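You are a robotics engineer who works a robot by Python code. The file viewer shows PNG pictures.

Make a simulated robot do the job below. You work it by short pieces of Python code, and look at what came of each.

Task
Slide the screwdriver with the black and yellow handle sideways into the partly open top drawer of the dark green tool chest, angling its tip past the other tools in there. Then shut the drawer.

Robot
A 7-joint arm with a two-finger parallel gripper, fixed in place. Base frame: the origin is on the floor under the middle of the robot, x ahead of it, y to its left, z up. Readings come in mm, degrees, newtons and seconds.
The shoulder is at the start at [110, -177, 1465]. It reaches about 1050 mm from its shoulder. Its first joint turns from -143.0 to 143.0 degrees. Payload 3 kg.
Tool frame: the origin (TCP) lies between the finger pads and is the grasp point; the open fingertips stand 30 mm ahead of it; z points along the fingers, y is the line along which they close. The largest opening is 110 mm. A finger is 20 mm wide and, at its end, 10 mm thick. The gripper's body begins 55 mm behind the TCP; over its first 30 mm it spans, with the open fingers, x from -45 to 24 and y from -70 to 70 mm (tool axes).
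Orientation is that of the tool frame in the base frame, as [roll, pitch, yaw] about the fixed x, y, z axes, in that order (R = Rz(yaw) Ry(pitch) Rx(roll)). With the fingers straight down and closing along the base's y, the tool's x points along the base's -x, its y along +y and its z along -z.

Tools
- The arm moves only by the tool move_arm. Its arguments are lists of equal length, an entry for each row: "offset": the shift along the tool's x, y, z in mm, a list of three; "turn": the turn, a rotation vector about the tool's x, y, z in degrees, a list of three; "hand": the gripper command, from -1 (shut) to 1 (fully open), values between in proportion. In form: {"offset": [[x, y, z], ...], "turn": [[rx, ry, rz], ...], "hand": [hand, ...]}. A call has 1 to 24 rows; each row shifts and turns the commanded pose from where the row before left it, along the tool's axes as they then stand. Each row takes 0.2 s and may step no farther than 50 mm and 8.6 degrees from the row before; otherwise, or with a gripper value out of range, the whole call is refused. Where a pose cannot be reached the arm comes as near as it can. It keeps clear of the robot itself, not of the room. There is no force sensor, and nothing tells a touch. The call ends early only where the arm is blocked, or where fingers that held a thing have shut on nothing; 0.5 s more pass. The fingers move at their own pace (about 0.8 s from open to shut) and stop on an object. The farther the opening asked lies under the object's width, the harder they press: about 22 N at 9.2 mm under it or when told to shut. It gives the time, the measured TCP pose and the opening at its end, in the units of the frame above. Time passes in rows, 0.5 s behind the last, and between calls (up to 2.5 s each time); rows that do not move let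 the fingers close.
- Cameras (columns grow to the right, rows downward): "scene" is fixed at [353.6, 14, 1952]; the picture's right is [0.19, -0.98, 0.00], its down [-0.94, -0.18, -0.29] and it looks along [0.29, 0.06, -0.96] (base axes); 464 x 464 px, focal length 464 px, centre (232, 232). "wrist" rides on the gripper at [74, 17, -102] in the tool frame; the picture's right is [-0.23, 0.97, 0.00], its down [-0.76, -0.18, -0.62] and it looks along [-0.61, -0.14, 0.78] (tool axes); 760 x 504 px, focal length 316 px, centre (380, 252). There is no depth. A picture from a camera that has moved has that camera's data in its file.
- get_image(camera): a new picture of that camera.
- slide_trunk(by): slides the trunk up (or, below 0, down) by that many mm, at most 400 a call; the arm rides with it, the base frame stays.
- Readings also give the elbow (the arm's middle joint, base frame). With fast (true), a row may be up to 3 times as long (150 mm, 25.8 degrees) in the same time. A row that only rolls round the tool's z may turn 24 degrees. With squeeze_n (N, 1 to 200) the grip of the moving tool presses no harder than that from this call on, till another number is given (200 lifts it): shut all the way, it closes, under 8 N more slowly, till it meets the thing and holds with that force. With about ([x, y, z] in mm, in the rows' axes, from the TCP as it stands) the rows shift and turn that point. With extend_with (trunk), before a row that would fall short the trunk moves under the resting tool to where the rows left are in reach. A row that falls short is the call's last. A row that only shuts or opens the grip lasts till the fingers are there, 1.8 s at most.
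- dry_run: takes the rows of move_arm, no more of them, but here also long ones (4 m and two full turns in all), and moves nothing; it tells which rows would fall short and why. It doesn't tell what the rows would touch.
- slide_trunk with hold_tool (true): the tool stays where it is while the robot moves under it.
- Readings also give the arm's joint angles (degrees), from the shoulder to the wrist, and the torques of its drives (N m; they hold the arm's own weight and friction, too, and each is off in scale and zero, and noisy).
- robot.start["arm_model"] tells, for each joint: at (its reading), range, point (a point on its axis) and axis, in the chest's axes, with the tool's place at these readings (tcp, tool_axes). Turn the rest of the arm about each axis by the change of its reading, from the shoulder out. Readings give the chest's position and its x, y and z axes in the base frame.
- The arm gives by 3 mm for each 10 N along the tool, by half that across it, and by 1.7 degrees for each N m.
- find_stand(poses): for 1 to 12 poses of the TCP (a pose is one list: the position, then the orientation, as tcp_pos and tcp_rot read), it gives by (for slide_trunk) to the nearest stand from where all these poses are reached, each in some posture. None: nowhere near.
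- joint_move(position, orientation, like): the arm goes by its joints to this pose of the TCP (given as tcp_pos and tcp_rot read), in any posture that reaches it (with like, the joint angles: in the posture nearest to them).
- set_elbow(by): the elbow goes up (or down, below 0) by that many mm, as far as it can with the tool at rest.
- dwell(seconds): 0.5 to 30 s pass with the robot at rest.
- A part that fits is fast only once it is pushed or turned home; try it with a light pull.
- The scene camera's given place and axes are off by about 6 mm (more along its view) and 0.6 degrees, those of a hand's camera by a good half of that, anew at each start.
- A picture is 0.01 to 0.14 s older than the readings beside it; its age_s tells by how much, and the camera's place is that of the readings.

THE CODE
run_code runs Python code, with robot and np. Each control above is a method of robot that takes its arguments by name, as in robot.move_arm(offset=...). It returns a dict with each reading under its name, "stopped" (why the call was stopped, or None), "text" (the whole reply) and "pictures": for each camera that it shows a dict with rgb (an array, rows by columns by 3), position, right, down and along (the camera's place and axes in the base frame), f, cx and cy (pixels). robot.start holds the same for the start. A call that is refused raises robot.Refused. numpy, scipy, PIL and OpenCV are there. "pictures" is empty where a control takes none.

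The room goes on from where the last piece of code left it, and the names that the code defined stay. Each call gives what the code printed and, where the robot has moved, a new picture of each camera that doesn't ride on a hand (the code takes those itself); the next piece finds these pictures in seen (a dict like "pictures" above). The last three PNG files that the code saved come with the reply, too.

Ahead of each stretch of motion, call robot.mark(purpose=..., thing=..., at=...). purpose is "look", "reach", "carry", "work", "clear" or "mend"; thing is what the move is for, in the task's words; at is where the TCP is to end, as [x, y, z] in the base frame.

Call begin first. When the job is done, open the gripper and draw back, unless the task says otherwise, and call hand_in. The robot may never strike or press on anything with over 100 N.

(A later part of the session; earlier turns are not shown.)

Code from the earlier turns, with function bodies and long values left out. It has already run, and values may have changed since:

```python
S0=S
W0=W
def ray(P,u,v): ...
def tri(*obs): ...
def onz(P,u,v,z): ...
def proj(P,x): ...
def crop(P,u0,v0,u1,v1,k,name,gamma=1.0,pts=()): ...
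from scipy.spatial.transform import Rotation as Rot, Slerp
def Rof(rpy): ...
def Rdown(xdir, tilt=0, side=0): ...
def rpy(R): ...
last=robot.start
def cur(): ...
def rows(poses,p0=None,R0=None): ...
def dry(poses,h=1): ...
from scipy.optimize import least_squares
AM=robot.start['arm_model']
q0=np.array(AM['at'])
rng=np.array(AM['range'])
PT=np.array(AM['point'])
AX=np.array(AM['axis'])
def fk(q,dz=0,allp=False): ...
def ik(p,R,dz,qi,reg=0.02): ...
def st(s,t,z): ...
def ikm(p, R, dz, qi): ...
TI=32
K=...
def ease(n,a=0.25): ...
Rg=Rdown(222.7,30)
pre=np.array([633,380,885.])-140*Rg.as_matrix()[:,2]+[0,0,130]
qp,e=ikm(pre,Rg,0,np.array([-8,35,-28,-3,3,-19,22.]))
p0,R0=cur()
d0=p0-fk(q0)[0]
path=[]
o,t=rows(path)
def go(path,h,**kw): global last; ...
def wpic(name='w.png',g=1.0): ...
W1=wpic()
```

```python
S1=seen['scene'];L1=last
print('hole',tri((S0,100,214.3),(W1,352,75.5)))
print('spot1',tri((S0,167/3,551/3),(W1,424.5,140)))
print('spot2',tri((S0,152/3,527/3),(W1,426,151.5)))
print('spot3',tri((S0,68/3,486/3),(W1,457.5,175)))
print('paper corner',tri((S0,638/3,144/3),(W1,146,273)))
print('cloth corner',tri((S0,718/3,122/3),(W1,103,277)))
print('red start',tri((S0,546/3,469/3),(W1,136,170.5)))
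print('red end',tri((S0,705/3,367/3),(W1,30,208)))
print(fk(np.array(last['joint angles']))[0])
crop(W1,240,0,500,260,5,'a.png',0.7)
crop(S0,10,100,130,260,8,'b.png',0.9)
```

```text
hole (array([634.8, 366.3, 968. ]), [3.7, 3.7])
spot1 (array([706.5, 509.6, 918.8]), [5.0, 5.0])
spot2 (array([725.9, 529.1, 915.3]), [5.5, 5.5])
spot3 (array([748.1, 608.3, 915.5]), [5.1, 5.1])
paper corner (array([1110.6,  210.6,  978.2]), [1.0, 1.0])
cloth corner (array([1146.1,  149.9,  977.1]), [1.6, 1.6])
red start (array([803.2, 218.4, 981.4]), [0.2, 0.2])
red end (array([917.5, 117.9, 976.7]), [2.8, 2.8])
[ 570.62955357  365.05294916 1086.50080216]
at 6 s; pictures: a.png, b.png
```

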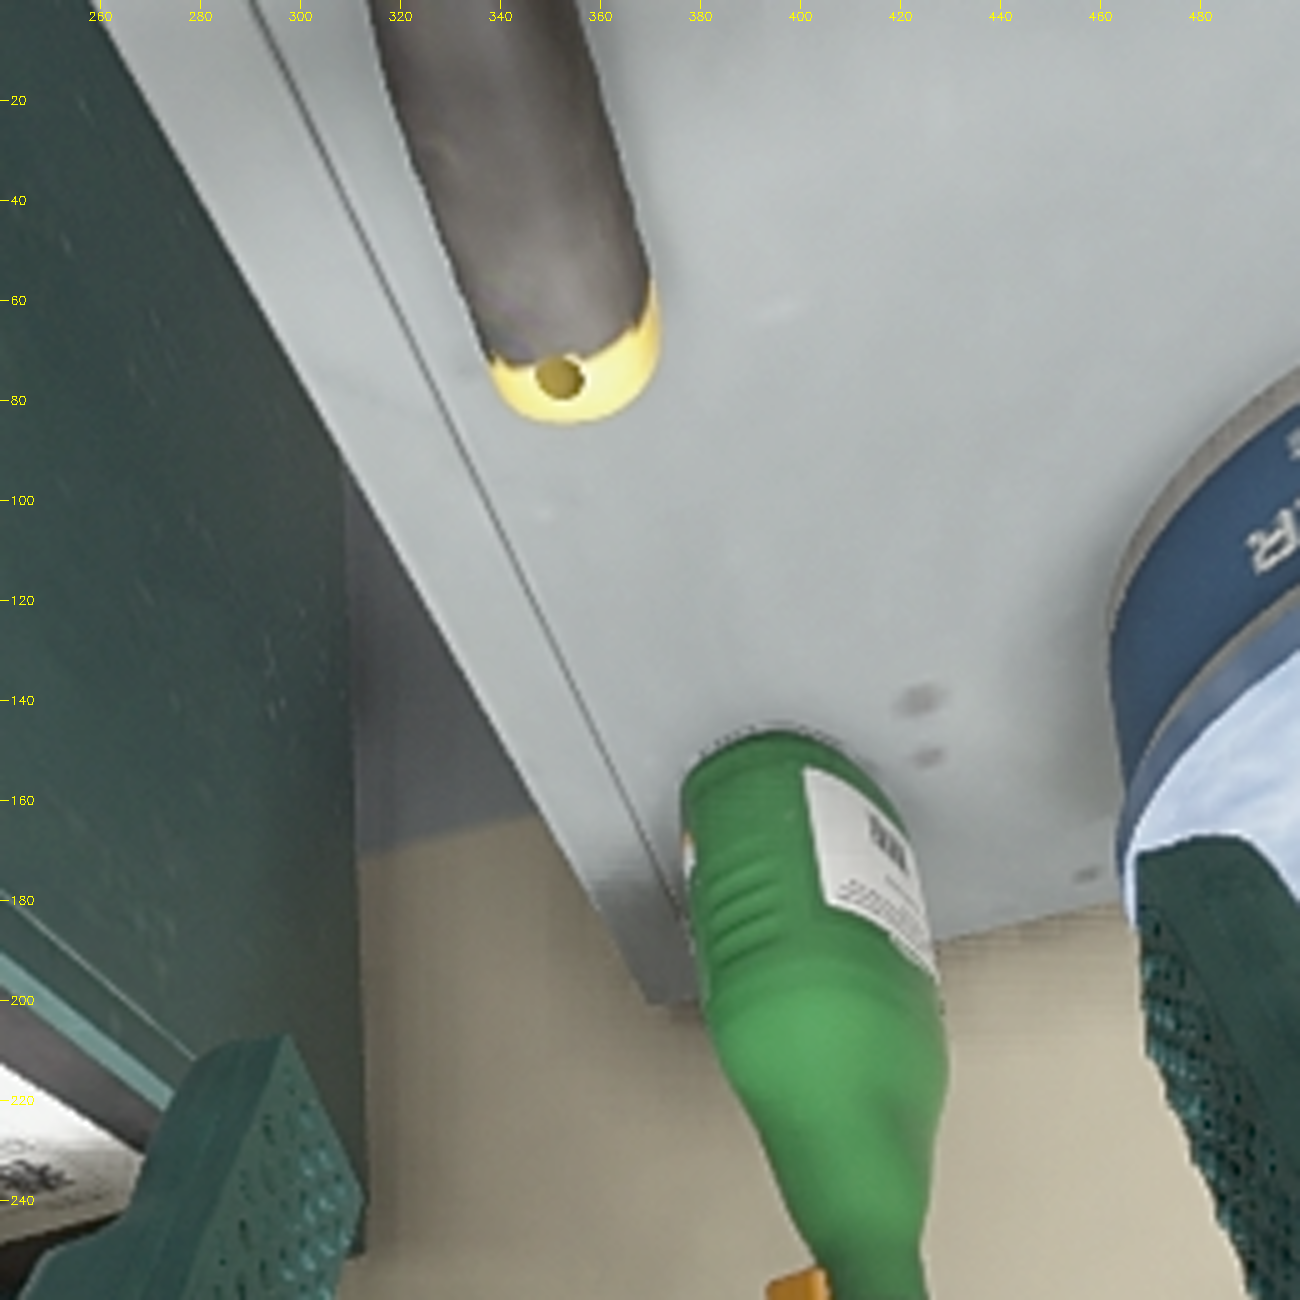

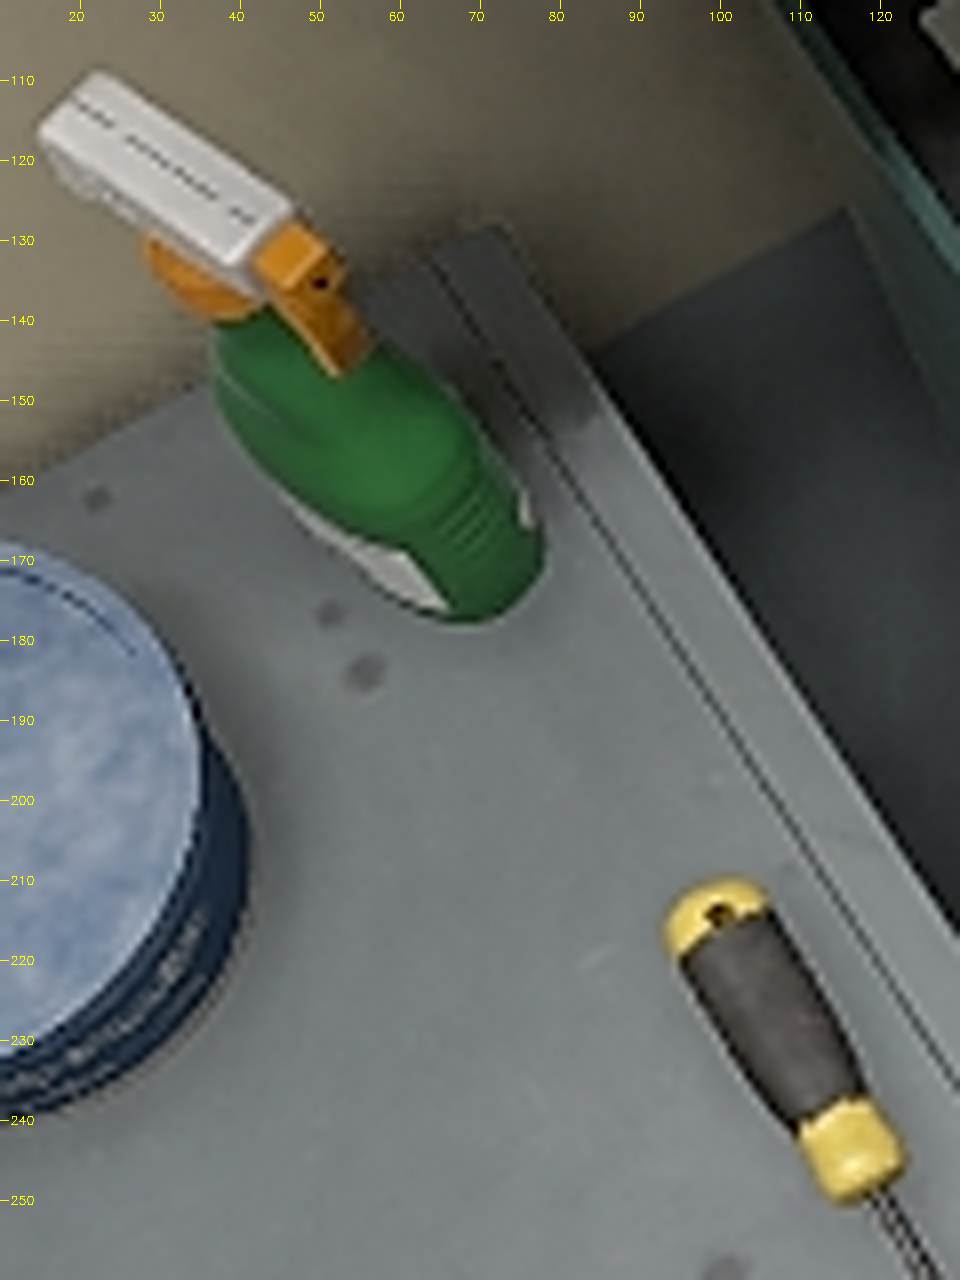

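```python
NS=[1,3,2,4,1,3,1]
# zero-pose axes
Z=[];R=np.eye(3)
for i in range(7):
    a=R.T@(AX[i]/np.linalg.norm(AX[i]));Z.append(a);R=R@Rot.from_rotvec(a*np.radians(q0[i]*NS[i])).as_matrix()
print(np.round(Z,3));RT0=R.T@np.array(AM['tool_axes']).T;print(RT0.round(3))
Z=np.array(Z);DN=Z[0]
def rotm(a,th):
    K=np.array([[0,-a[2],a[1]],[a[2],0,-a[0]],[-a[1],a[0],0]]);return np.eye(3)+np.sin(th)*K+(1-np.cos(th))*K@K
def chain(q,L):
    lead=[0,L[0],L[2],L[4],L[6],L[7],L[9]];sp=[0,L[1],L[3],L[5],0,L[8],0]
    p=PT[0].copy();R=np.eye(3);means=[];allp=[]
    for i in range(7):
        ps=[];Ri=rotm(Z[i],np.radians(q[i]))
        for k in range(NS[i]):
            p=p+R@DN*(lead[i] if k==0 else sp[i]);ps.append(p);R=R@Ri
        means.append(np.mean(ps,0));allp+=ps
    p=p+R@DN*135
    return np.array(means),p,R@RT0,np.array(allp+[p])
def toch(r,x): return np.array(r['chest axes'])@(np.array(x)-r['chest position'])
def res(L):
    m,p,R,_=chain(q0,L);m1,p1,_,_=chain(L1['joint angles'],L)
    return np.r_[(m-PT).ravel(),p-AM['tcp'],0.3*(p1-toch(L1,L1['tcp_pos'])),0.3*(m1[3]-toch(L1,L1['elbow']))]
f=least_squares(res,np.ones(10)*60);LL=f.x;print(LL.round(1),f.fun.round(1))
CH=np.array(last['chest position']);CA=np.array(last['chest axes']).T
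def fk(q,dz=0,allp=False):
    m,p,R,a=chain(q,LL)
    if allp: return a@CA.T+CH+[0,0,dz]
    return CA@p+CH+[0,0,dz],Rot.from_matrix(CA@R)
p,R=fk(last['joint angles']);print(p,rpy(R))
```

```text
[[ 0.002 -0.002 -1.   ]
 [ 0.    -1.     0.002]
 [-1.    -0.    -0.002]
 [ 0.    -1.     0.002]
 [ 0.002 -0.002 -1.   ]
 [-0.    -1.     0.002]
 [ 0.002 -0.002 -1.   ]]
[[-1.     0.     0.002]
 [ 0.     1.    -0.002]
 [-0.002 -0.002 -1.   ]]
[  73.9   79.2   45.3   76.4    0.2  154.9 -141.6   80.3   45.3   46.8] [  0.    0.    0.  -19.8  34.4  41.4 -24.7  12.4  -7.7 -16.9  -8.3  -8.1
  22.5  -1.9 -40.7 -24.5  -8.5  14.7   9.1  -3.6   1.8   9.3  -3.7   1.8
  -9.8  17.7 -10.7  -0.3  -4.   -0.2]
[ 548.25597274  391.93049532 1101.31157932] [-179.76, 30.06, -137.07]
at 6 s; pictures: none, as the robot has not moved
```

```python
def chain(q,L):
    lead=[0,L[0],L[2],L[4],L[6],L[7],L[9]];sp=[0,L[1],L[3],L[5],0,L[8],0]
    p=PT[0].copy();R=np.eye(3);means=[];allp=[]
    for i in range(7):
        ps=[];Ri=rotm(Z[i],np.radians(q[i]))
        for k in range(NS[i]):
            p=p+R@DN*(lead[i] if k==0 else sp[i]);ps.append(p);R=R@Ri
        means.append(ps[-1]);allp+=ps
    p=p+R@DN*135
    return np.array(means),p,R@RT0,np.array(allp+[p])
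f=least_squares(res,np.ones(10)*60);LL=f.x;print(LL.round(1),f.fun.round(1))
p,R=fk(last['joint angles']);print(p,rpy(R))
```

```text
[85.3 65.1 65.2 65.1 63.8 65.6 65.2 58.8 65.3 60. ] [ 0.   0.   0.  -0.   0.  -0.3  0.  -0.  -0.2 -0.2 -0.1  0.2 -0.1 -0.1
  0.2 -0.  -0.  -0.  -0.  -0.   0.   0.1 -0.1  0.  -0.9  1.1 -0.1 -0.3
  0.1  0.1]
[ 578.00407998  336.71371081 1136.78659681] [-179.76, 30.06, -137.07]
at 6 s; pictures: none, as the robot has not moved
```

```python
print(onz(S0,108,230,940))
for TI in (15,25):
  K=[('pre',np.array([613,348,955.])-100*Rdown(222.7,TI).as_matrix()[:,2],Rdown(222.7,TI)),('grasp',[613,348,955],Rdown(222.7,TI)),('lift',[610,330,1040],Rdown(225,TI)),('mid',[640,170,1080],Rdown(270,TI)),('over',st(450,470,1060),Rdown(315,TI+10)),('in',st(450,490,920),Rdown(315,TI)),('up',st(450,520,1030),Rdown(315,TI)),('mid2',st(350,620,1030),Rdown(270,25)),('front',st(310,686,950),Rdown(225,20)),('shut',st(490,686,950),Rdown(225,20))]
  for dz in (50,0,-50,-100,-150):
    q=np.array(last['joint angles']);print('TI',TI,'dz',dz)
    for n,p,R in K:
        q,e=ikm(np.array(p,float),R,dz,q);print('  ',n,round(e,1),q.round(0))
```

```text
[609.3 352.  940. ]
TI 15 dz 50
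   pre 0.0 [-17.  22. -21.  10. -19. -32.   8.]
   grasp 0.0 [-38.  25.  -6.   3.  -5. -23.   7.]
   lift 0.0 [-12.  25. -22.   5. -13. -28.  10.]
   mid 0.0 [ 19.  20. -34.  10. -16. -35. -53.]
   over 0.0 [  39.   27.  -31.    2.   16.  -35. -110.]
   in 0.0 [  31.   25.  -25.   -1.    1.  -27. -115.]
   up 0.0 [  37.   29.  -29.   -1.   12.  -30. -114.]
   mid2 0.0 [ 67.  29. -36.  -2.  23. -26. -89.]
   front 0.0 [ 66.  32. -36.  -9.  27. -14. -57.]
   shut 0.2 [  3.  26.  -0.  -0.  16. -21. -53.]
TI 15 dz 0
   pre 0.0 [-15.  23. -24.  10. -18. -34.   9.]
   grasp 0.0 [-28.  24. -13.   5.  -9. -27.   9.]
   lift 0.0 [-11.  26. -24.   6. -12. -30.  10.]
   mid 0.0 [ 25.  25. -36.   7.  -3. -34. -46.]
   over 0.0 [  41.   30.  -32.    2.   23.  -35. -108.]
   in 0.0 [  36.   27.  -30.   -2.    7.  -28. -113.]
   up 0.0 [  39.   31.  -31.    0.   16.  -32. -112.]
   mid2 4.0 [ 63.  37. -36.  -6.  47. -25. -96.]
   front 8.7 [ 62.  37. -36. -11.  48. -15. -66.]
   shut 0.0 [ 20.  29. -12.  -3.  14. -20. -47.]
TI 15 dz -50
   pre 0.0 [-12.  26. -25.  10. -15. -35.  12.]
   grasp 0.0 [-22.  25. -17.   6. -10. -29.  11.]
   lift 0.0 [ -9.  28. -25.   6.  -8. -32.  12.]
   mid 0.0 [ 25.  29. -35.   7.   7. -35. -43.]
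   over 0.0 [  41.   32.  -31.    3.   29.  -37. -105.]
   in 0.0 [  40.   29.  -33.   -1.   12.  -30. -111.]
   up 0.0 [  40.   32.  -31.    1.   20.  -35. -110.]
   mid2 3.0 [ 64.  22. -36.   9.   4. -39. -83.]
   front 0.0 [ 47.  13. -31.  19. -31. -39. -67.]
   shut 0.0 [ 21.  24. -13.   7.   6. -29. -42.]
TI 15 dz -100
   pre 0.0 [-11.  28. -25.   9.  -9. -36.  14.]
   grasp 0.0 [-18.  27. -19.   5.  -9. -30.  12.]
   lift 0.0 [ -9.  30. -24.   6.  -3. -33.  12.]
   mid 0.0 [ 23.  31. -33.   7.  15. -36. -40.]
   over 0.0 [  40.   33.  -30.    3.   35.  -39. -102.]
   in 0.0 [  43.   30.  -34.    0.   15.  -32. -108.]
   up 0.0 [  40.   34.  -30.    3.   24.  -37. -108.]
   mid2 1.4 [ 66.  26. -36.   8.  15. -39. -77.]
   front 7.9 [ 56.  15. -36.  17. -33. -39. -63.]
   shut 0.0 [ 26.  26. -16.   7.   6. -31. -39.]
TI 15 dz -150
   pre 0.0 [-12.  31. -23.   8.  -2. -37.  15.]
   grasp 0.0 [-17.  29. -20.   5.  -5. -32.  13.]
   lift 0.0 [-12.  32. -22.   6.   2. -34.  13.]
   mid 0.0 [ 20.  33. -30.   8.  22. -38. -38.]
   over 0.0 [  39.   37.  -28.    2.   44.  -39. -102.]
   in 0.0 [  44.   32.  -35.    2.   19.  -34. -106.]
   up 0.0 [  38.   35.  -28.    3.   29.  -39. -106.]
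   mid2 0.0 [ 68.  32. -35.   6.  32. -37. -74.]
   front 21.2 [ 63.  20. -36.  13. -15. -39. -51.]
   shut 0.0 [ 29.  28. -18.   6.   9. -32. -36.]
TI 25 dz 50
   pre 0.0 [-20.  16. -24.  17. -35. -31.  -3.]
   grasp 0.0 [-26.  19. -14.   9. -18. -24.   7.]
   lift 0.0 [-18.  18. -22.  14. -26. -30.  -1.]
   mid 0.0 [ 11.  16. -29.  16. -15. -38. -63.]
   over 0.0 [  31.   27.  -23.    2.   25.  -36. -115.]
   in 0.0 [  19.   25.  -16.   -0.   13.  -30. -124.]
   up 0.0 [  27.   30.  -20.   -2.   21.  -32. -121.]
   mid2 0.0 [ 67.  30. -36.  -3.  25. -26. -90.]
   front 0.0 [ 66.  32. -36.  -9.  28. -14. -58.]
   shut 0.2 [  3.  26.  -0.  -0.  16. -21. -53.]
TI 25 dz 0
   pre 0.0 [-19.  17. -26.  17. -36. -34.  -3.]
   grasp 0.0 [-23.  19. -18.  11. -21. -27.   5.]
   lift 0.0 [-16.  19. -24.  14. -27. -32.  -1.]
   mid 0.0 [ 14.  18. -32.  16. -14. -39. -59.]
   over 0.0 [  34.   29.  -25.    2.   30.  -37. -112.]
   in 0.0 [  28.   27.  -22.   -1.   15.  -30. -120.]
   up 0.0 [  31.   31.  -23.   -1.   24.  -33. -118.]
   mid2 4.0 [ 63.  37. -36.  -6.  47. -25. -96.]
   front 8.7 [ 62.  37. -36. -11.  48. -15. -66.]
   shut 0.0 [ 20.  29. -12.  -3.  14. -20. -47.]
TI 25 dz -50
   pre 0.0 [-18.  19. -27.  18. -37. -36.  -3.]
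   grasp 0.0 [-20.  20. -20.  12. -23. -29.   5.]
   lift 0.0 [-14.  21. -26.  14. -27. -34.   1.]
   mid 0.0 [ 20.  21. -34.  14.  -7. -39. -52.]
   over 0.0 [  35.   31.  -25.    2.   36.  -38. -109.]
   in 0.0 [  33.   29.  -26.   -1.   19.  -31. -117.]
   up 0.0 [  33.   33.  -24.   -0.   28.  -35. -116.]
   mid2 3.0 [ 64.  22. -36.   9.   4. -39. -83.]
   front 0.0 [ 47.  13. -31.  19. -31. -39. -67.]
   shut 0.0 [ 21.  24. -13.   7.   6. -29. -42.]
TI 25 dz -100
   pre 0.0 [-16.  21. -28.  17. -35. -37.  -1.]
   grasp 0.0 [-18.  21. -22.  13. -24. -31.   5.]
   lift 0.0 [-11.  23. -27.  14. -24. -35.   3.]
   mid 0.0 [ 25.  25. -35.  12.   6. -38. -45.]
   over 0.0 [  35.   33.  -25.    2.   42.  -39. -106.]
   in 0.0 [  36.   30.  -28.   -1.   24.  -33. -114.]
   up 0.0 [  33.   34.  -24.    0.   32.  -37. -113.]
   mid2 1.4 [ 66.  26. -36.   8.  15. -39. -77.]
   front 7.9 [ 56.  15. -36.  17. -33. -39. -63.]
   shut 0.0 [ 26.  26. -16.   7.   6. -31. -39.]
TI 25 dz -150
   pre 0.0 [-13.  23. -29.  16. -30. -39.   4.]
   grasp 0.0 [-15.  23. -24.  12. -22. -33.   7.]
   lift 0.0 [ -7.  26. -28.  12. -17. -36.   8.]
   mid 0.0 [ 26.  30. -33.  10.  20. -37. -39.]
   over 0.0 [  34.   37.  -24.   -0.   50.  -39. -107.]
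   in 0.0 [  38.   32.  -29.   -0.   29.  -34. -112.]
   up 0.0 [  32.   35.  -22.    1.   36.  -39. -111.]
   mid2 0.0 [ 68.  32. -36.   6.  33. -37. -74.]
   front 21.2 [ 63.  20. -36.  13. -15. -39. -51.]
   shut 0.0 [ 29.  28. -18.   6.   9. -32. -36.]
at 6 s; pictures: none, as the robot has not moved
```

```python
for z in (925,940,955):
    a=onz(W1,335,0,z);b=onz(W1,355,66,z);print(a,b,np.degrees(np.arctan2(*(a-b)[[1,0]])),np.linalg.norm(onz(W1,314,3,z)-onz(W1,355,-3,z)))
Rg=Rdown(222.7,15);g=np.array([613,345,955.]);pre=g-85*Rg.as_matrix()[:,2]
def line(p1,R1,n,p0=None,R0=None,a=0.25):
    if p0 is None: p0,R0=cur()
    sl=Slerp([0,1],Rot.concatenate([R0,R1]));return [(p0+(np.array(p1,float)-p0)*u,sl(min(u,1))) for u in ease(n,a)]
path=line(pre,Rg,6);print(pre)
dry(path+line(g-[0,0,20],Rg,5,pre,Rg));
```

```text
[613.3 341.5 925. ] [654.  378.9 925. ] -137.4195092166564 30.737599125500942
[606.  337.3 940. ] [644.4 372.6 940. ] -137.40857907952966 29.017236257093792
[598.7 333.2 955. ] [634.8 366.3 955. ] -137.48236669608505 27.214885632682737
[ 596.83215903  330.08074575 1037.10369523]
every row is in reach
at 6 s; pictures: scene
```

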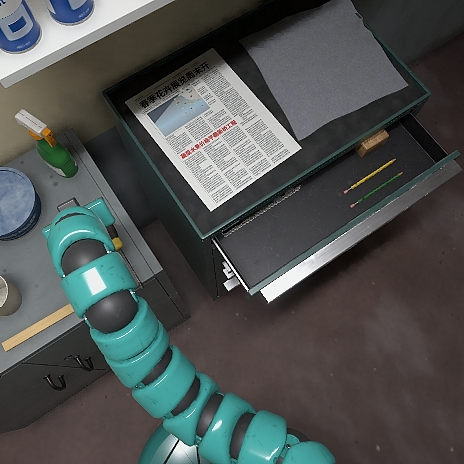

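```python
robot.mark(purpose='reach',thing='screwdriver with the black and yellow handle',at=[613,345,955])
r=go(path,0.4)
W2=wpic();L2=last
```

```text
time_s: 7.4
tcp_pos: [597.5, 329.8, 1037.0]
tcp_rot: [-179.9, 15.0, -137.1]
grip_width: 76.0
joint angles: [-16.0, 23.1, -22.5, 9.9, -18.6, -33.0, 8.9]
joint torques: [0.44, 17.87, -3.68, 5.07, -0.08, 0.1, 0.07]
elbow: [415.9, 117.7, 1230.7]
joints allow a turn about the tool's z of: [160.0, -190.0]
trunk travel left (down, up): [-771.0, 119.0]
chest position: [2.7, 0.2, 1378.9]
chest axes: [[1.0, 0.0, -0.0018], [0.0, 1.0, -0.0001], [0.0018, 0.0001, 1.0]]
stopped None
at 7 s; pictures: scene, w.png
```

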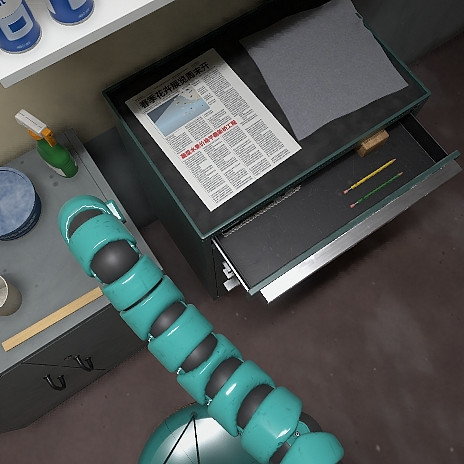

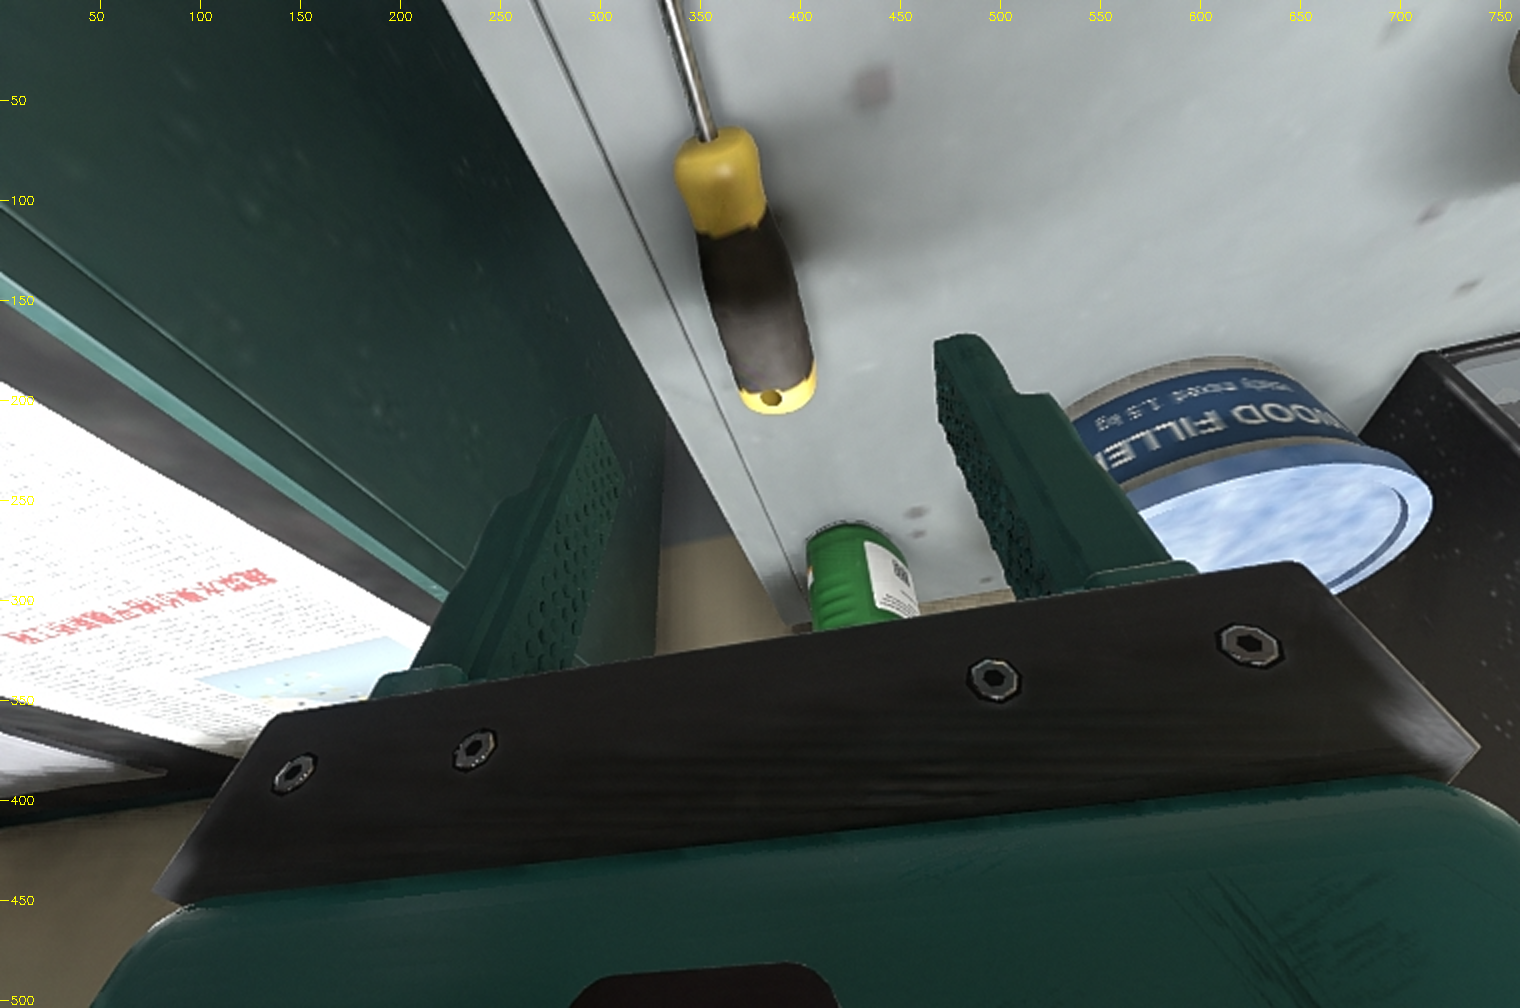

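```python
OBS={'hole':[(S0,100,214.3),(W1,352,75.5),(W2,385.5,199)],
'spot1':[(S0,55.7,184),(W1,424.3,139.8),(W2,458.5,256.3)],
'spot2':[(S0,51.3,176.6),(W1,426,151.3),(W2,459.3,267.3)],
'spot3':[(S0,22.1,162.4),(W1,457.2,175),(W2,493.3,290)],
'spot4':[(S0,100.5,259.5),(W2,435.5,44)],
'spot5':[(S0,16/3,813/3),(W1,659.5,15),(W2,715.5,106.5)],
'cloth':[(S0,718/3,122/3),(W1,103,277),(W2,84,386)],
'paper':[(S0,638/3,144/3),(W1,146,273),(W2,127,381)][:2],
}
for k,o in OBS.items():
    w=[x for x in o if x[0] is not S0]
    print(k,tri(*o),tri(*w) if len(w)>1 else '')
crop(W2,270,150,530,310,6,'a.png',0.6)
crop(W2,300,0,480,220,5,'b.png',0.7)
crop(W0,230,140,550,270,5,'c.png',0.6)
```

```text
hole (array([639. , 367.5, 958.5]), [6.1, 2.3, 4.6]) (array([663.8, 380.6, 925.1]), [0.1, 0.1])
spot1 (array([710.1, 510.7, 912.7]), [7.7, 3.5, 4.8]) (array([729.4, 526.5, 893.8]), [0.0, 0.0])
spot2 (array([726.9, 527. , 912.6]), [7.8, 3.4, 5.0]) (array([747.2, 543.7, 894. ]), [0.1, 0.1])
spot3 (array([751.9, 611. , 909.8]), [8.4, 4.4, 4.7]) (array([772.1, 630.7, 893.6]), [0.5, 0.5])
spot4 (array([554.5, 362.5, 890.9]), [7.3, 7.3]) 
spot5 (array([486.8, 565.4, 921.8]), [11.6, 22.1, 16.4]) (array([489.5, 652. , 857.7]), [17.7, 17.7])
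cloth (array([1150.3,  150.8,  972.7]), [2.1, 3.6, 3.1]) (array([1221.9,  138.4,  953.7]), [0.3, 0.3])
paper (array([1110.6,  210.6,  978.2]), [1.0, 1.0])
at 7 s; pictures: a.png, b.png, c.png
```

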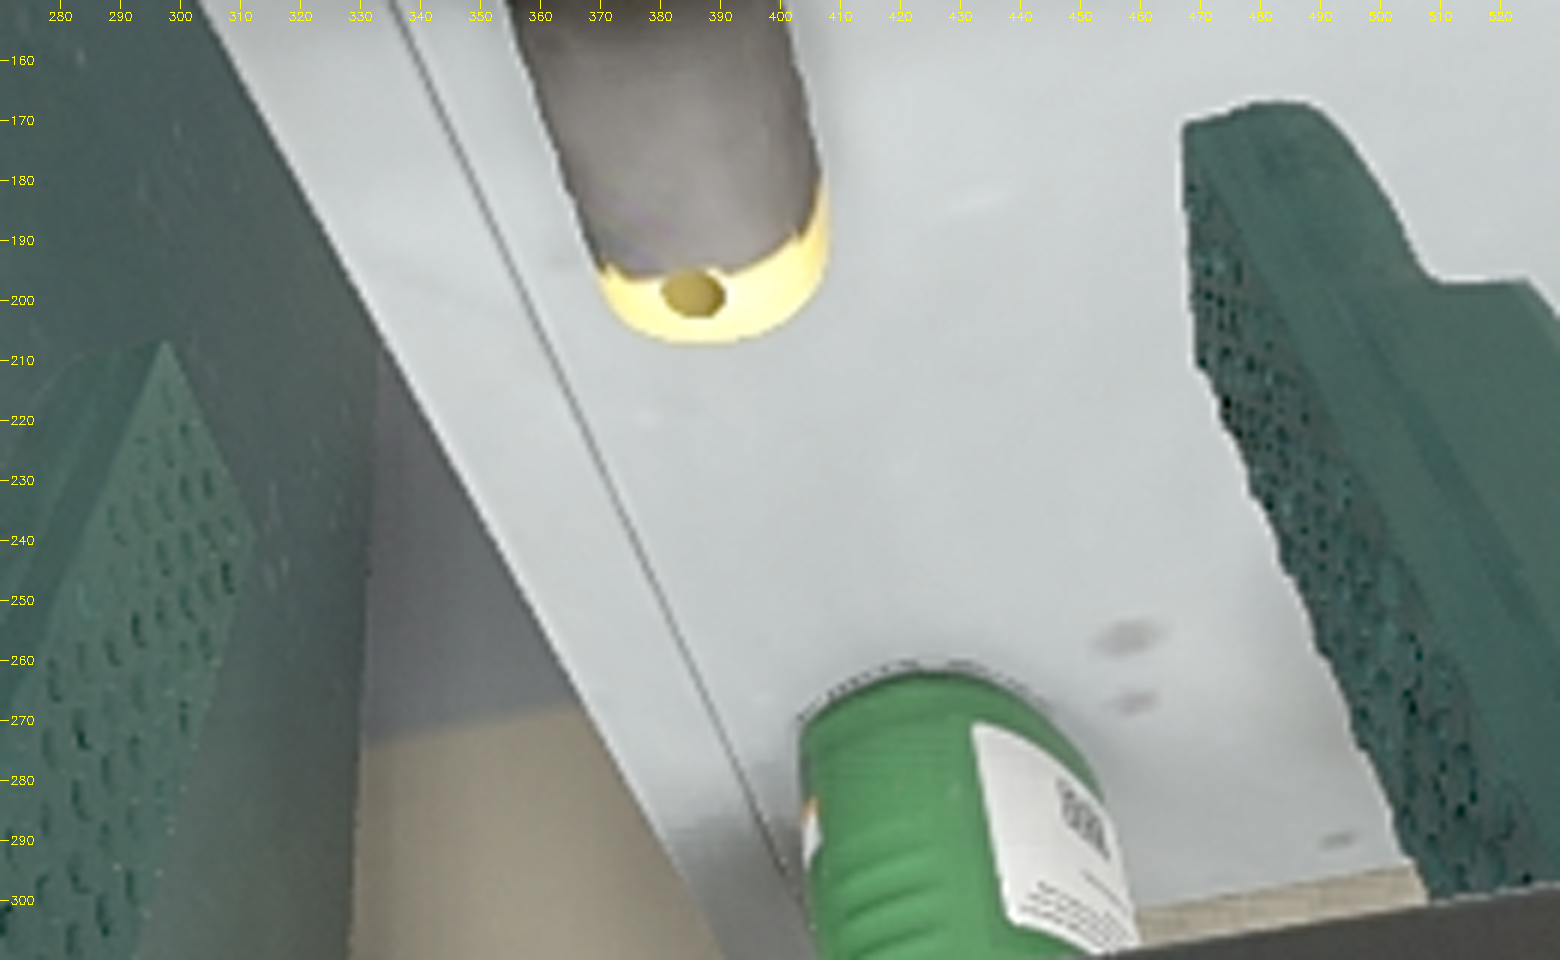

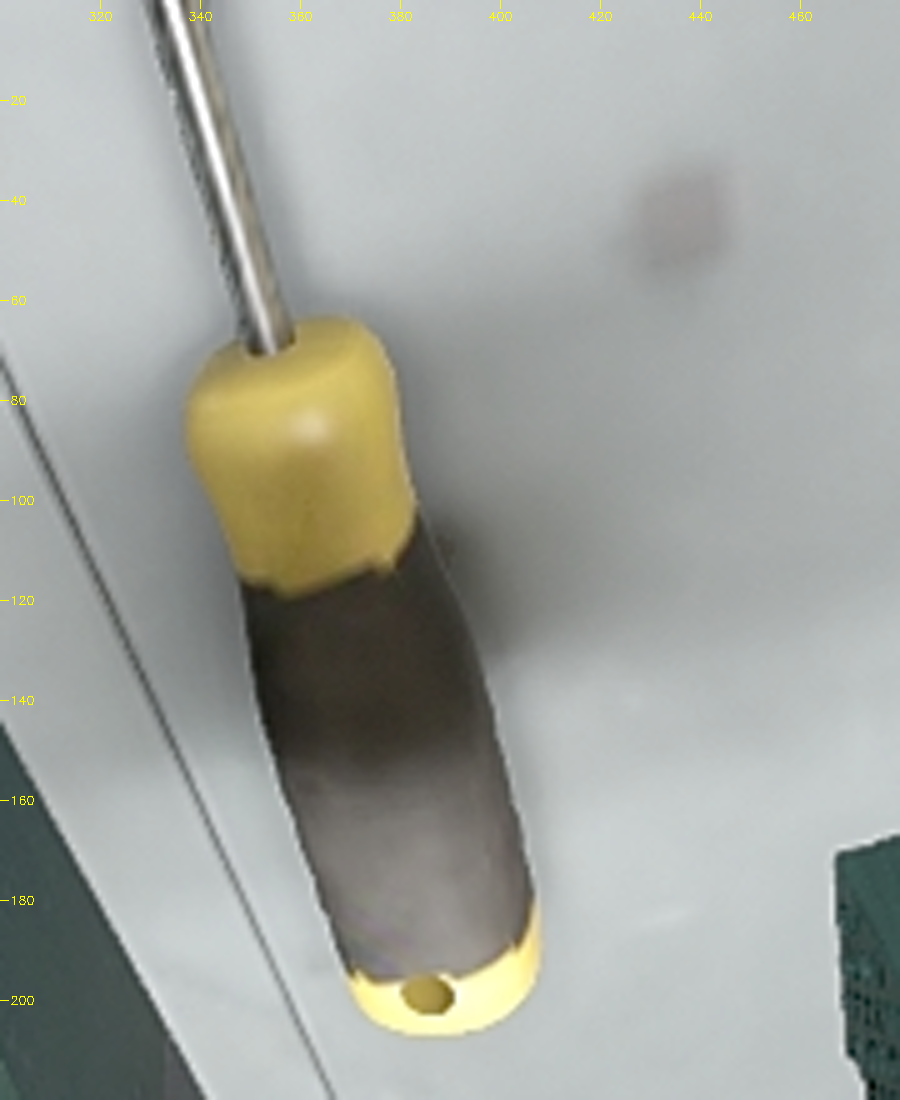

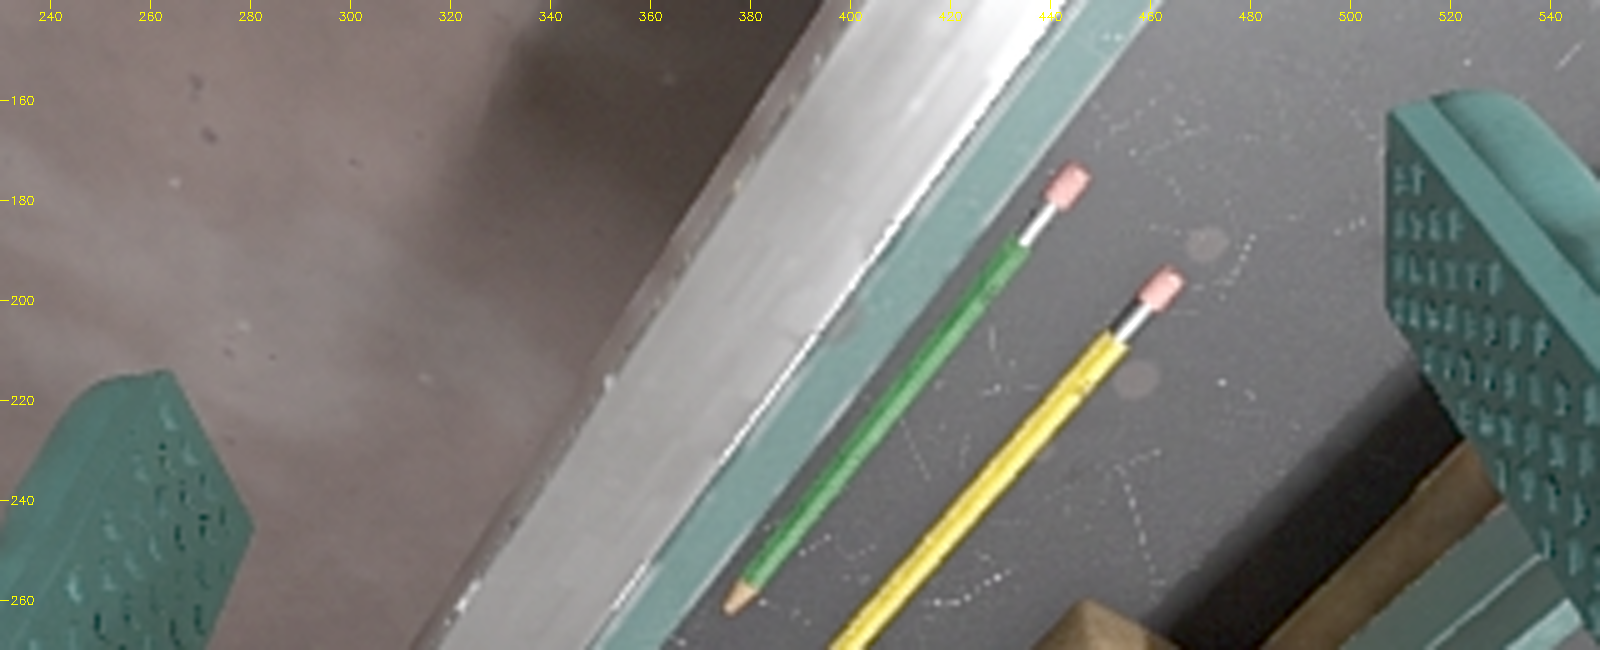

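```python
del OBS['spot5']
OBS.update({'yer':[(S0,345.5,191.8),(W0,462.3,197.7)],'ger':[(S0,352.2,205.8),(W0,443.6,177)],'ytip':[(S0,396.2,159),(W0,393,276.7)],'gtip':[(S0,403.3,172.3),(W0,375.3,262.7)],
'd1':[(S0,339.7,194.2),(W0,471.3,188.8)],'d2':[(S0,349.6,182.2),(W0,457,216)],'fcorner':[(S1,461.5,155.5),(W0,311,328)]})
del OBS['fcorner']
POSE={id(W0):robot.start,id(W1):L1,id(W2):L2}
TIPS=[(W2,[10,38,30],467.3,170.5),(W2,[-10,38,30],469.3,211),(W2,[10,-38,30],297.7,206.7),(W2,[-10,-38,30],313.5,241.5),
(W0,[10,55.1,30],507.3,162.5),(W0,[-10,55.1,30],507.3,201),(W0,[10,-55.1,30],263.8,214),(W0,[-10,-55.1,30],280.7,245.5)]
def adj(P,c):
    c=c[:6] if P['f']>400 else c[6:12]
    B=np.c_[P['right'],P['down'],P['along']];B2=B@Rot.from_rotvec(np.radians(c[3:])).as_matrix()
    Q=dict(P);Q['position']=P['position']+B@c[:3];Q['right'],Q['down'],Q['along']=B2.T;return Q
PLANES=[['spot1','spot2','spot3','spot4'],['yer','ger','ytip','gtip'],['d1','d2']]
def bundle(tw=1.0):
    keys=list(OBS);X0=np.array([tri(*OBS[k])[0] for k in keys])
    def res(v):
        c=v[:12];X=v[12:].reshape(-1,3);r=[c/np.array([5,5,8,.5,.5,.5,3,3,4,.3,.3,.3])]
        for k,x in zip(keys,X):
            for P,u,w in OBS[k]: r.append((proj(adj(P,c),x)-[u,w])/0.6)
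        for P,x,u,w in TIPS:
            L=POSE[id(P)];r.append((proj(adj(P,c),np.array(L['tcp_pos'])+Rof(L['tcp_rot']).apply(x))-[u,w])/2*tw)
        for pl in PLANES:
            z=np.array([X[keys.index(k)][2] for k in pl]);r.append((z-z.mean())/0.5)
        return np.concatenate(r)
    f=least_squares(res,np.r_[np.zeros(12),X0.ravel()],loss='soft_l1')
    print(f.x[:12].round(2),'cost',f.cost.round(1),'max',np.abs(f.fun).max().round(1))
    X=dict(zip(keys,f.x[12:].reshape(-1,3)))
    for k in keys: print('  ',k,X[k].round(1))
    return f.x[:12],X
C,X=bundle(0.0);C,X=bundle(1.0)
for P,x,u,w in TIPS:
    L=POSE[id(P)];print((proj(adj(P,C),np.array(L['tcp_pos'])+Rof(L['tcp_rot']).apply(x))-[u,w]).round(1))
```

```text
[ 6.42 -0.33 -2.45  0.43  0.33 -0.36 -0.68 -2.51 -4.23  0.18 -0.14 -0.01] cost 7.2 max 1.9
   hole [653.5 372.5 932.9]
   spot1 [716.7 512.3 902.4]
   spot2 [733.8 528.9 902.4]
   spot3 [756.9 611.5 902.4]
   spot4 [554.3 350.7 902.4]
   cloth [1171.8  142.5  964.3]
   paper [1133.1  204.4  967.4]
   yer [ 853.1 -195.   867.4]
   ger [ 818.4 -215.8  867.4]
   ytip [ 970.2 -312.2  867.4]
   gtip [ 935.8 -332.9  867.4]
   d1 [ 846.4 -181.8  861. ]
   d2 [ 884.2 -203.2  861. ]
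[ 9.29 -0.48 -1.03  0.56  0.16  0.12 -0.87 -0.81  3.97  0.72 -0.44  0.09] cost 13.8 max 2.4
   hole [662.4 376.8 923.7]
   spot1 [728.1 520.  890.3]
   spot2 [745.5 536.6 890.3]
   spot3 [769.  620.3 890.3]
   spot4 [561.1 355.8 890.3]
   cloth [1183.4  140.8  955. ]
   paper [1144.8  203.8  958.4]
   yer [ 859.2 -197.1  854.4]
   ger [ 824.1 -218.   854.4]
   ytip [ 976.6 -316.4  854.4]
   gtip [ 941.8 -337.2  854.4]
   d1 [ 852.4 -183.7  848. ]
   d2 [ 890.4 -205.6  848. ]
[-0.4  0.9]
[0.6 0.2]
[2.2 0.8]
[1.8 0.2]
[-2.2 -2.3]
[-2.4  0.5]
[-0.4 -1.5]
[0.5 0.2]
at 7 s; pictures: none, as the robot has not moved
```

```python
A2=adj(W2,C);AS=adj(S0,C);A0=adj(W0,C);A1=adj(W1,C)
zc=907
for a,b in [((337.5,86),(379,77)),((348,116),(384,106)),((352,145),(398,136)),((362,174),(404,165)),((370,195),(408,186))]:
    pa,pb=onz(A2,*a,zc),onz(A2,*b,zc);print((pa+pb)/2,np.linalg.norm(pa-pb).round(1))
print('shaft',onz(A2,353.5,67,zc),onz(A2,335,0,zc),'tip',onz(AS,142.5,289,zc),'butt',onz(AS,98.3,211,zc))
def tost(p): return np.array([0.70711*(p[0]+p[1]),0.70711*(p[0]-p[1]),p[2]]).round(1)
for z in (940,960,975): print('chest FL',tost(onz(AS,203,239.5,z)),'FR',tost(onz(AS,431,93,z)),'BL',tost(onz(AS,102,91.5,z)))
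print(tost([622,343,0]))
```

```text
[597.85 319.7  907.  ] 26.6
[612.5  332.85 907.  ] 25.2
[629.2 349.  907. ] 34.3
[648.95 367.3  907.  ] 34.3
[665.5 382.8 907. ] 33.4
shaft [591.6 313.5 907. ] [567.  290.8 907. ] tip [510.4 239.5 907. ] butt [674.  389.8 907. ]
chest FL [542.1 365.9 940. ] FR [ 542.2 1055.7  940. ] BL [1013.5  368.1  940. ]
chest FL [536.3 363.5 960. ] FR [ 536.5 1039.8  960. ] BL [998.6 365.7 960. ]
chest FL [532.1 361.8 975. ] FR [ 532.3 1027.9  975. ] BL [987.3 363.9 975. ]
[682.4 197.3   0. ]
at 7 s; pictures: none, as the robot has not moved
```

```python
Rg=Rdown(222.8,15);g=np.array([629,348.6,928.])
robot.mark(purpose='reach',thing='screwdriver with the black and yellow handle',at=g.tolist())
path=line(g,Rg,7,a=0.35)
r=dry(path,0.4)
if 'every row' in r['text']:
    r=go(path,0.4)
    W3=wpic();L3=last
```

```text
every row is in reach
time_s: 9.1
tcp_pos: [627.6, 347.2, 931.8]
tcp_rot: [-180.0, 15.0, -137.1]
grip_width: 75.4
joint angles: [-42.8, 27.1, -2.0, 0.1, -1.8, -22.2, 4.4]
joint torques: [1.91, 11.6, 0.54, -0.97, -0.4, -0.37, 0.05]
elbow: [440.3, 155.2, 1222.4]
joints allow a turn about the tool's z of: [170.0, -170.0]
trunk travel left (down, up): [-771.0, 119.0]
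chest position: [1.3, 0.1, 1379.7]
chest axes: [[1.0, -0.0005, -0.0009], [0.0005, 1.0, 0.0001], [0.0009, -0.0001, 1.0]]
stopped None
at 9 s; pictures: scene, w.png
```

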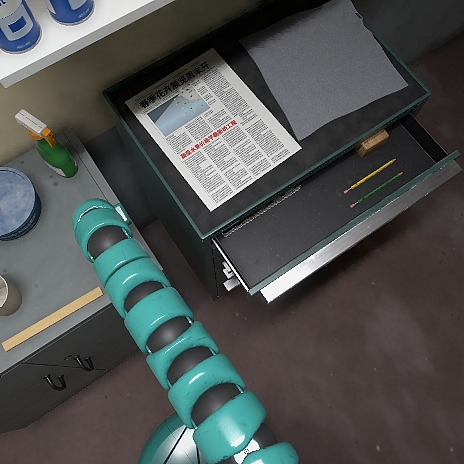

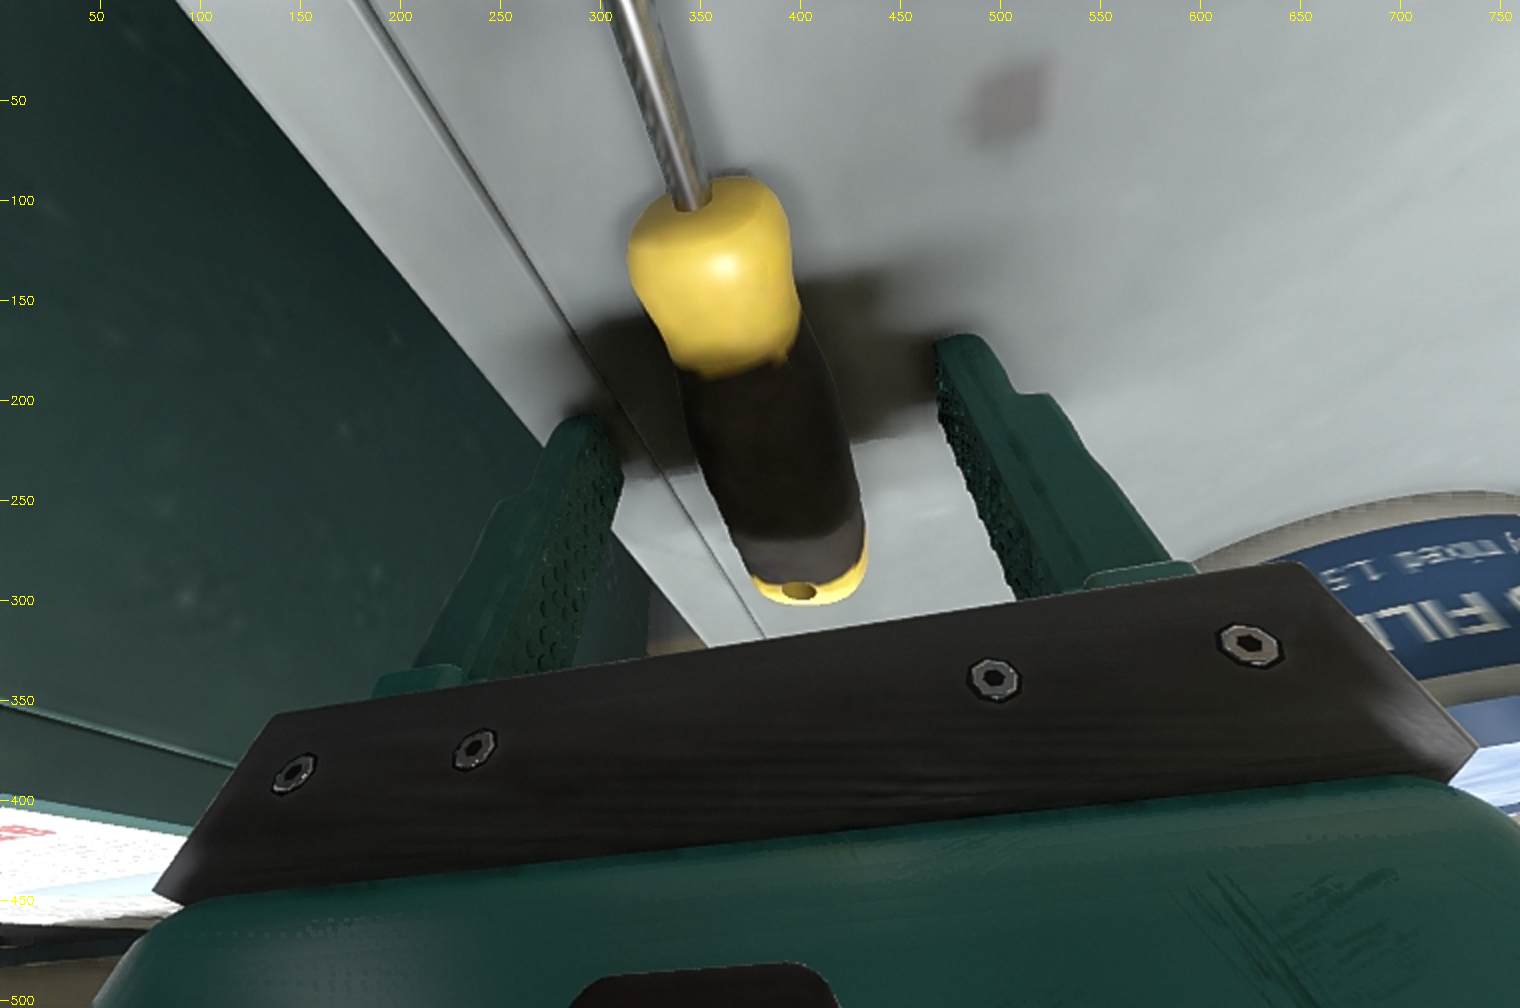

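```python
robot.mark(purpose='reach',thing='screwdriver with the black and yellow handle',at=[629,348.6,934.5])
up=Rg.inv().apply([0,0,6.5]).tolist()
r=robot.move_arm(offset=[up,[0,0,0]],turn=[[0,0,0]]*2,hand=[0.2,-1]);last=r;print(r['text'])
W4=wpic();L4=last
```

```text
time_s: 10.9
tcp_pos: [628.0, 348.1, 935.9]
tcp_rot: [-180.0, 15.1, -137.1]
grip_width: 32.6
joint angles: [-44.0, 29.1, -1.2, -3.2, -1.3, -19.8, 4.2]
joint torques: [-0.39, 24.6, -0.4, 0.64, -0.09, 1.29, 0.07]
elbow: [443.9, 164.9, 1251.5]
joints allow a turn about the tool's z of: [170.0, -170.0]
trunk travel left (down, up): [-771.0, 119.0]
chest position: [1.6, 0.2, 1379.0]
chest axes: [[1.0, 0.0, -0.0019], [0.0, 1.0, -0.0004], [0.0019, 0.0004, 1.0]]
at 11 s; pictures: scene, w.png
```

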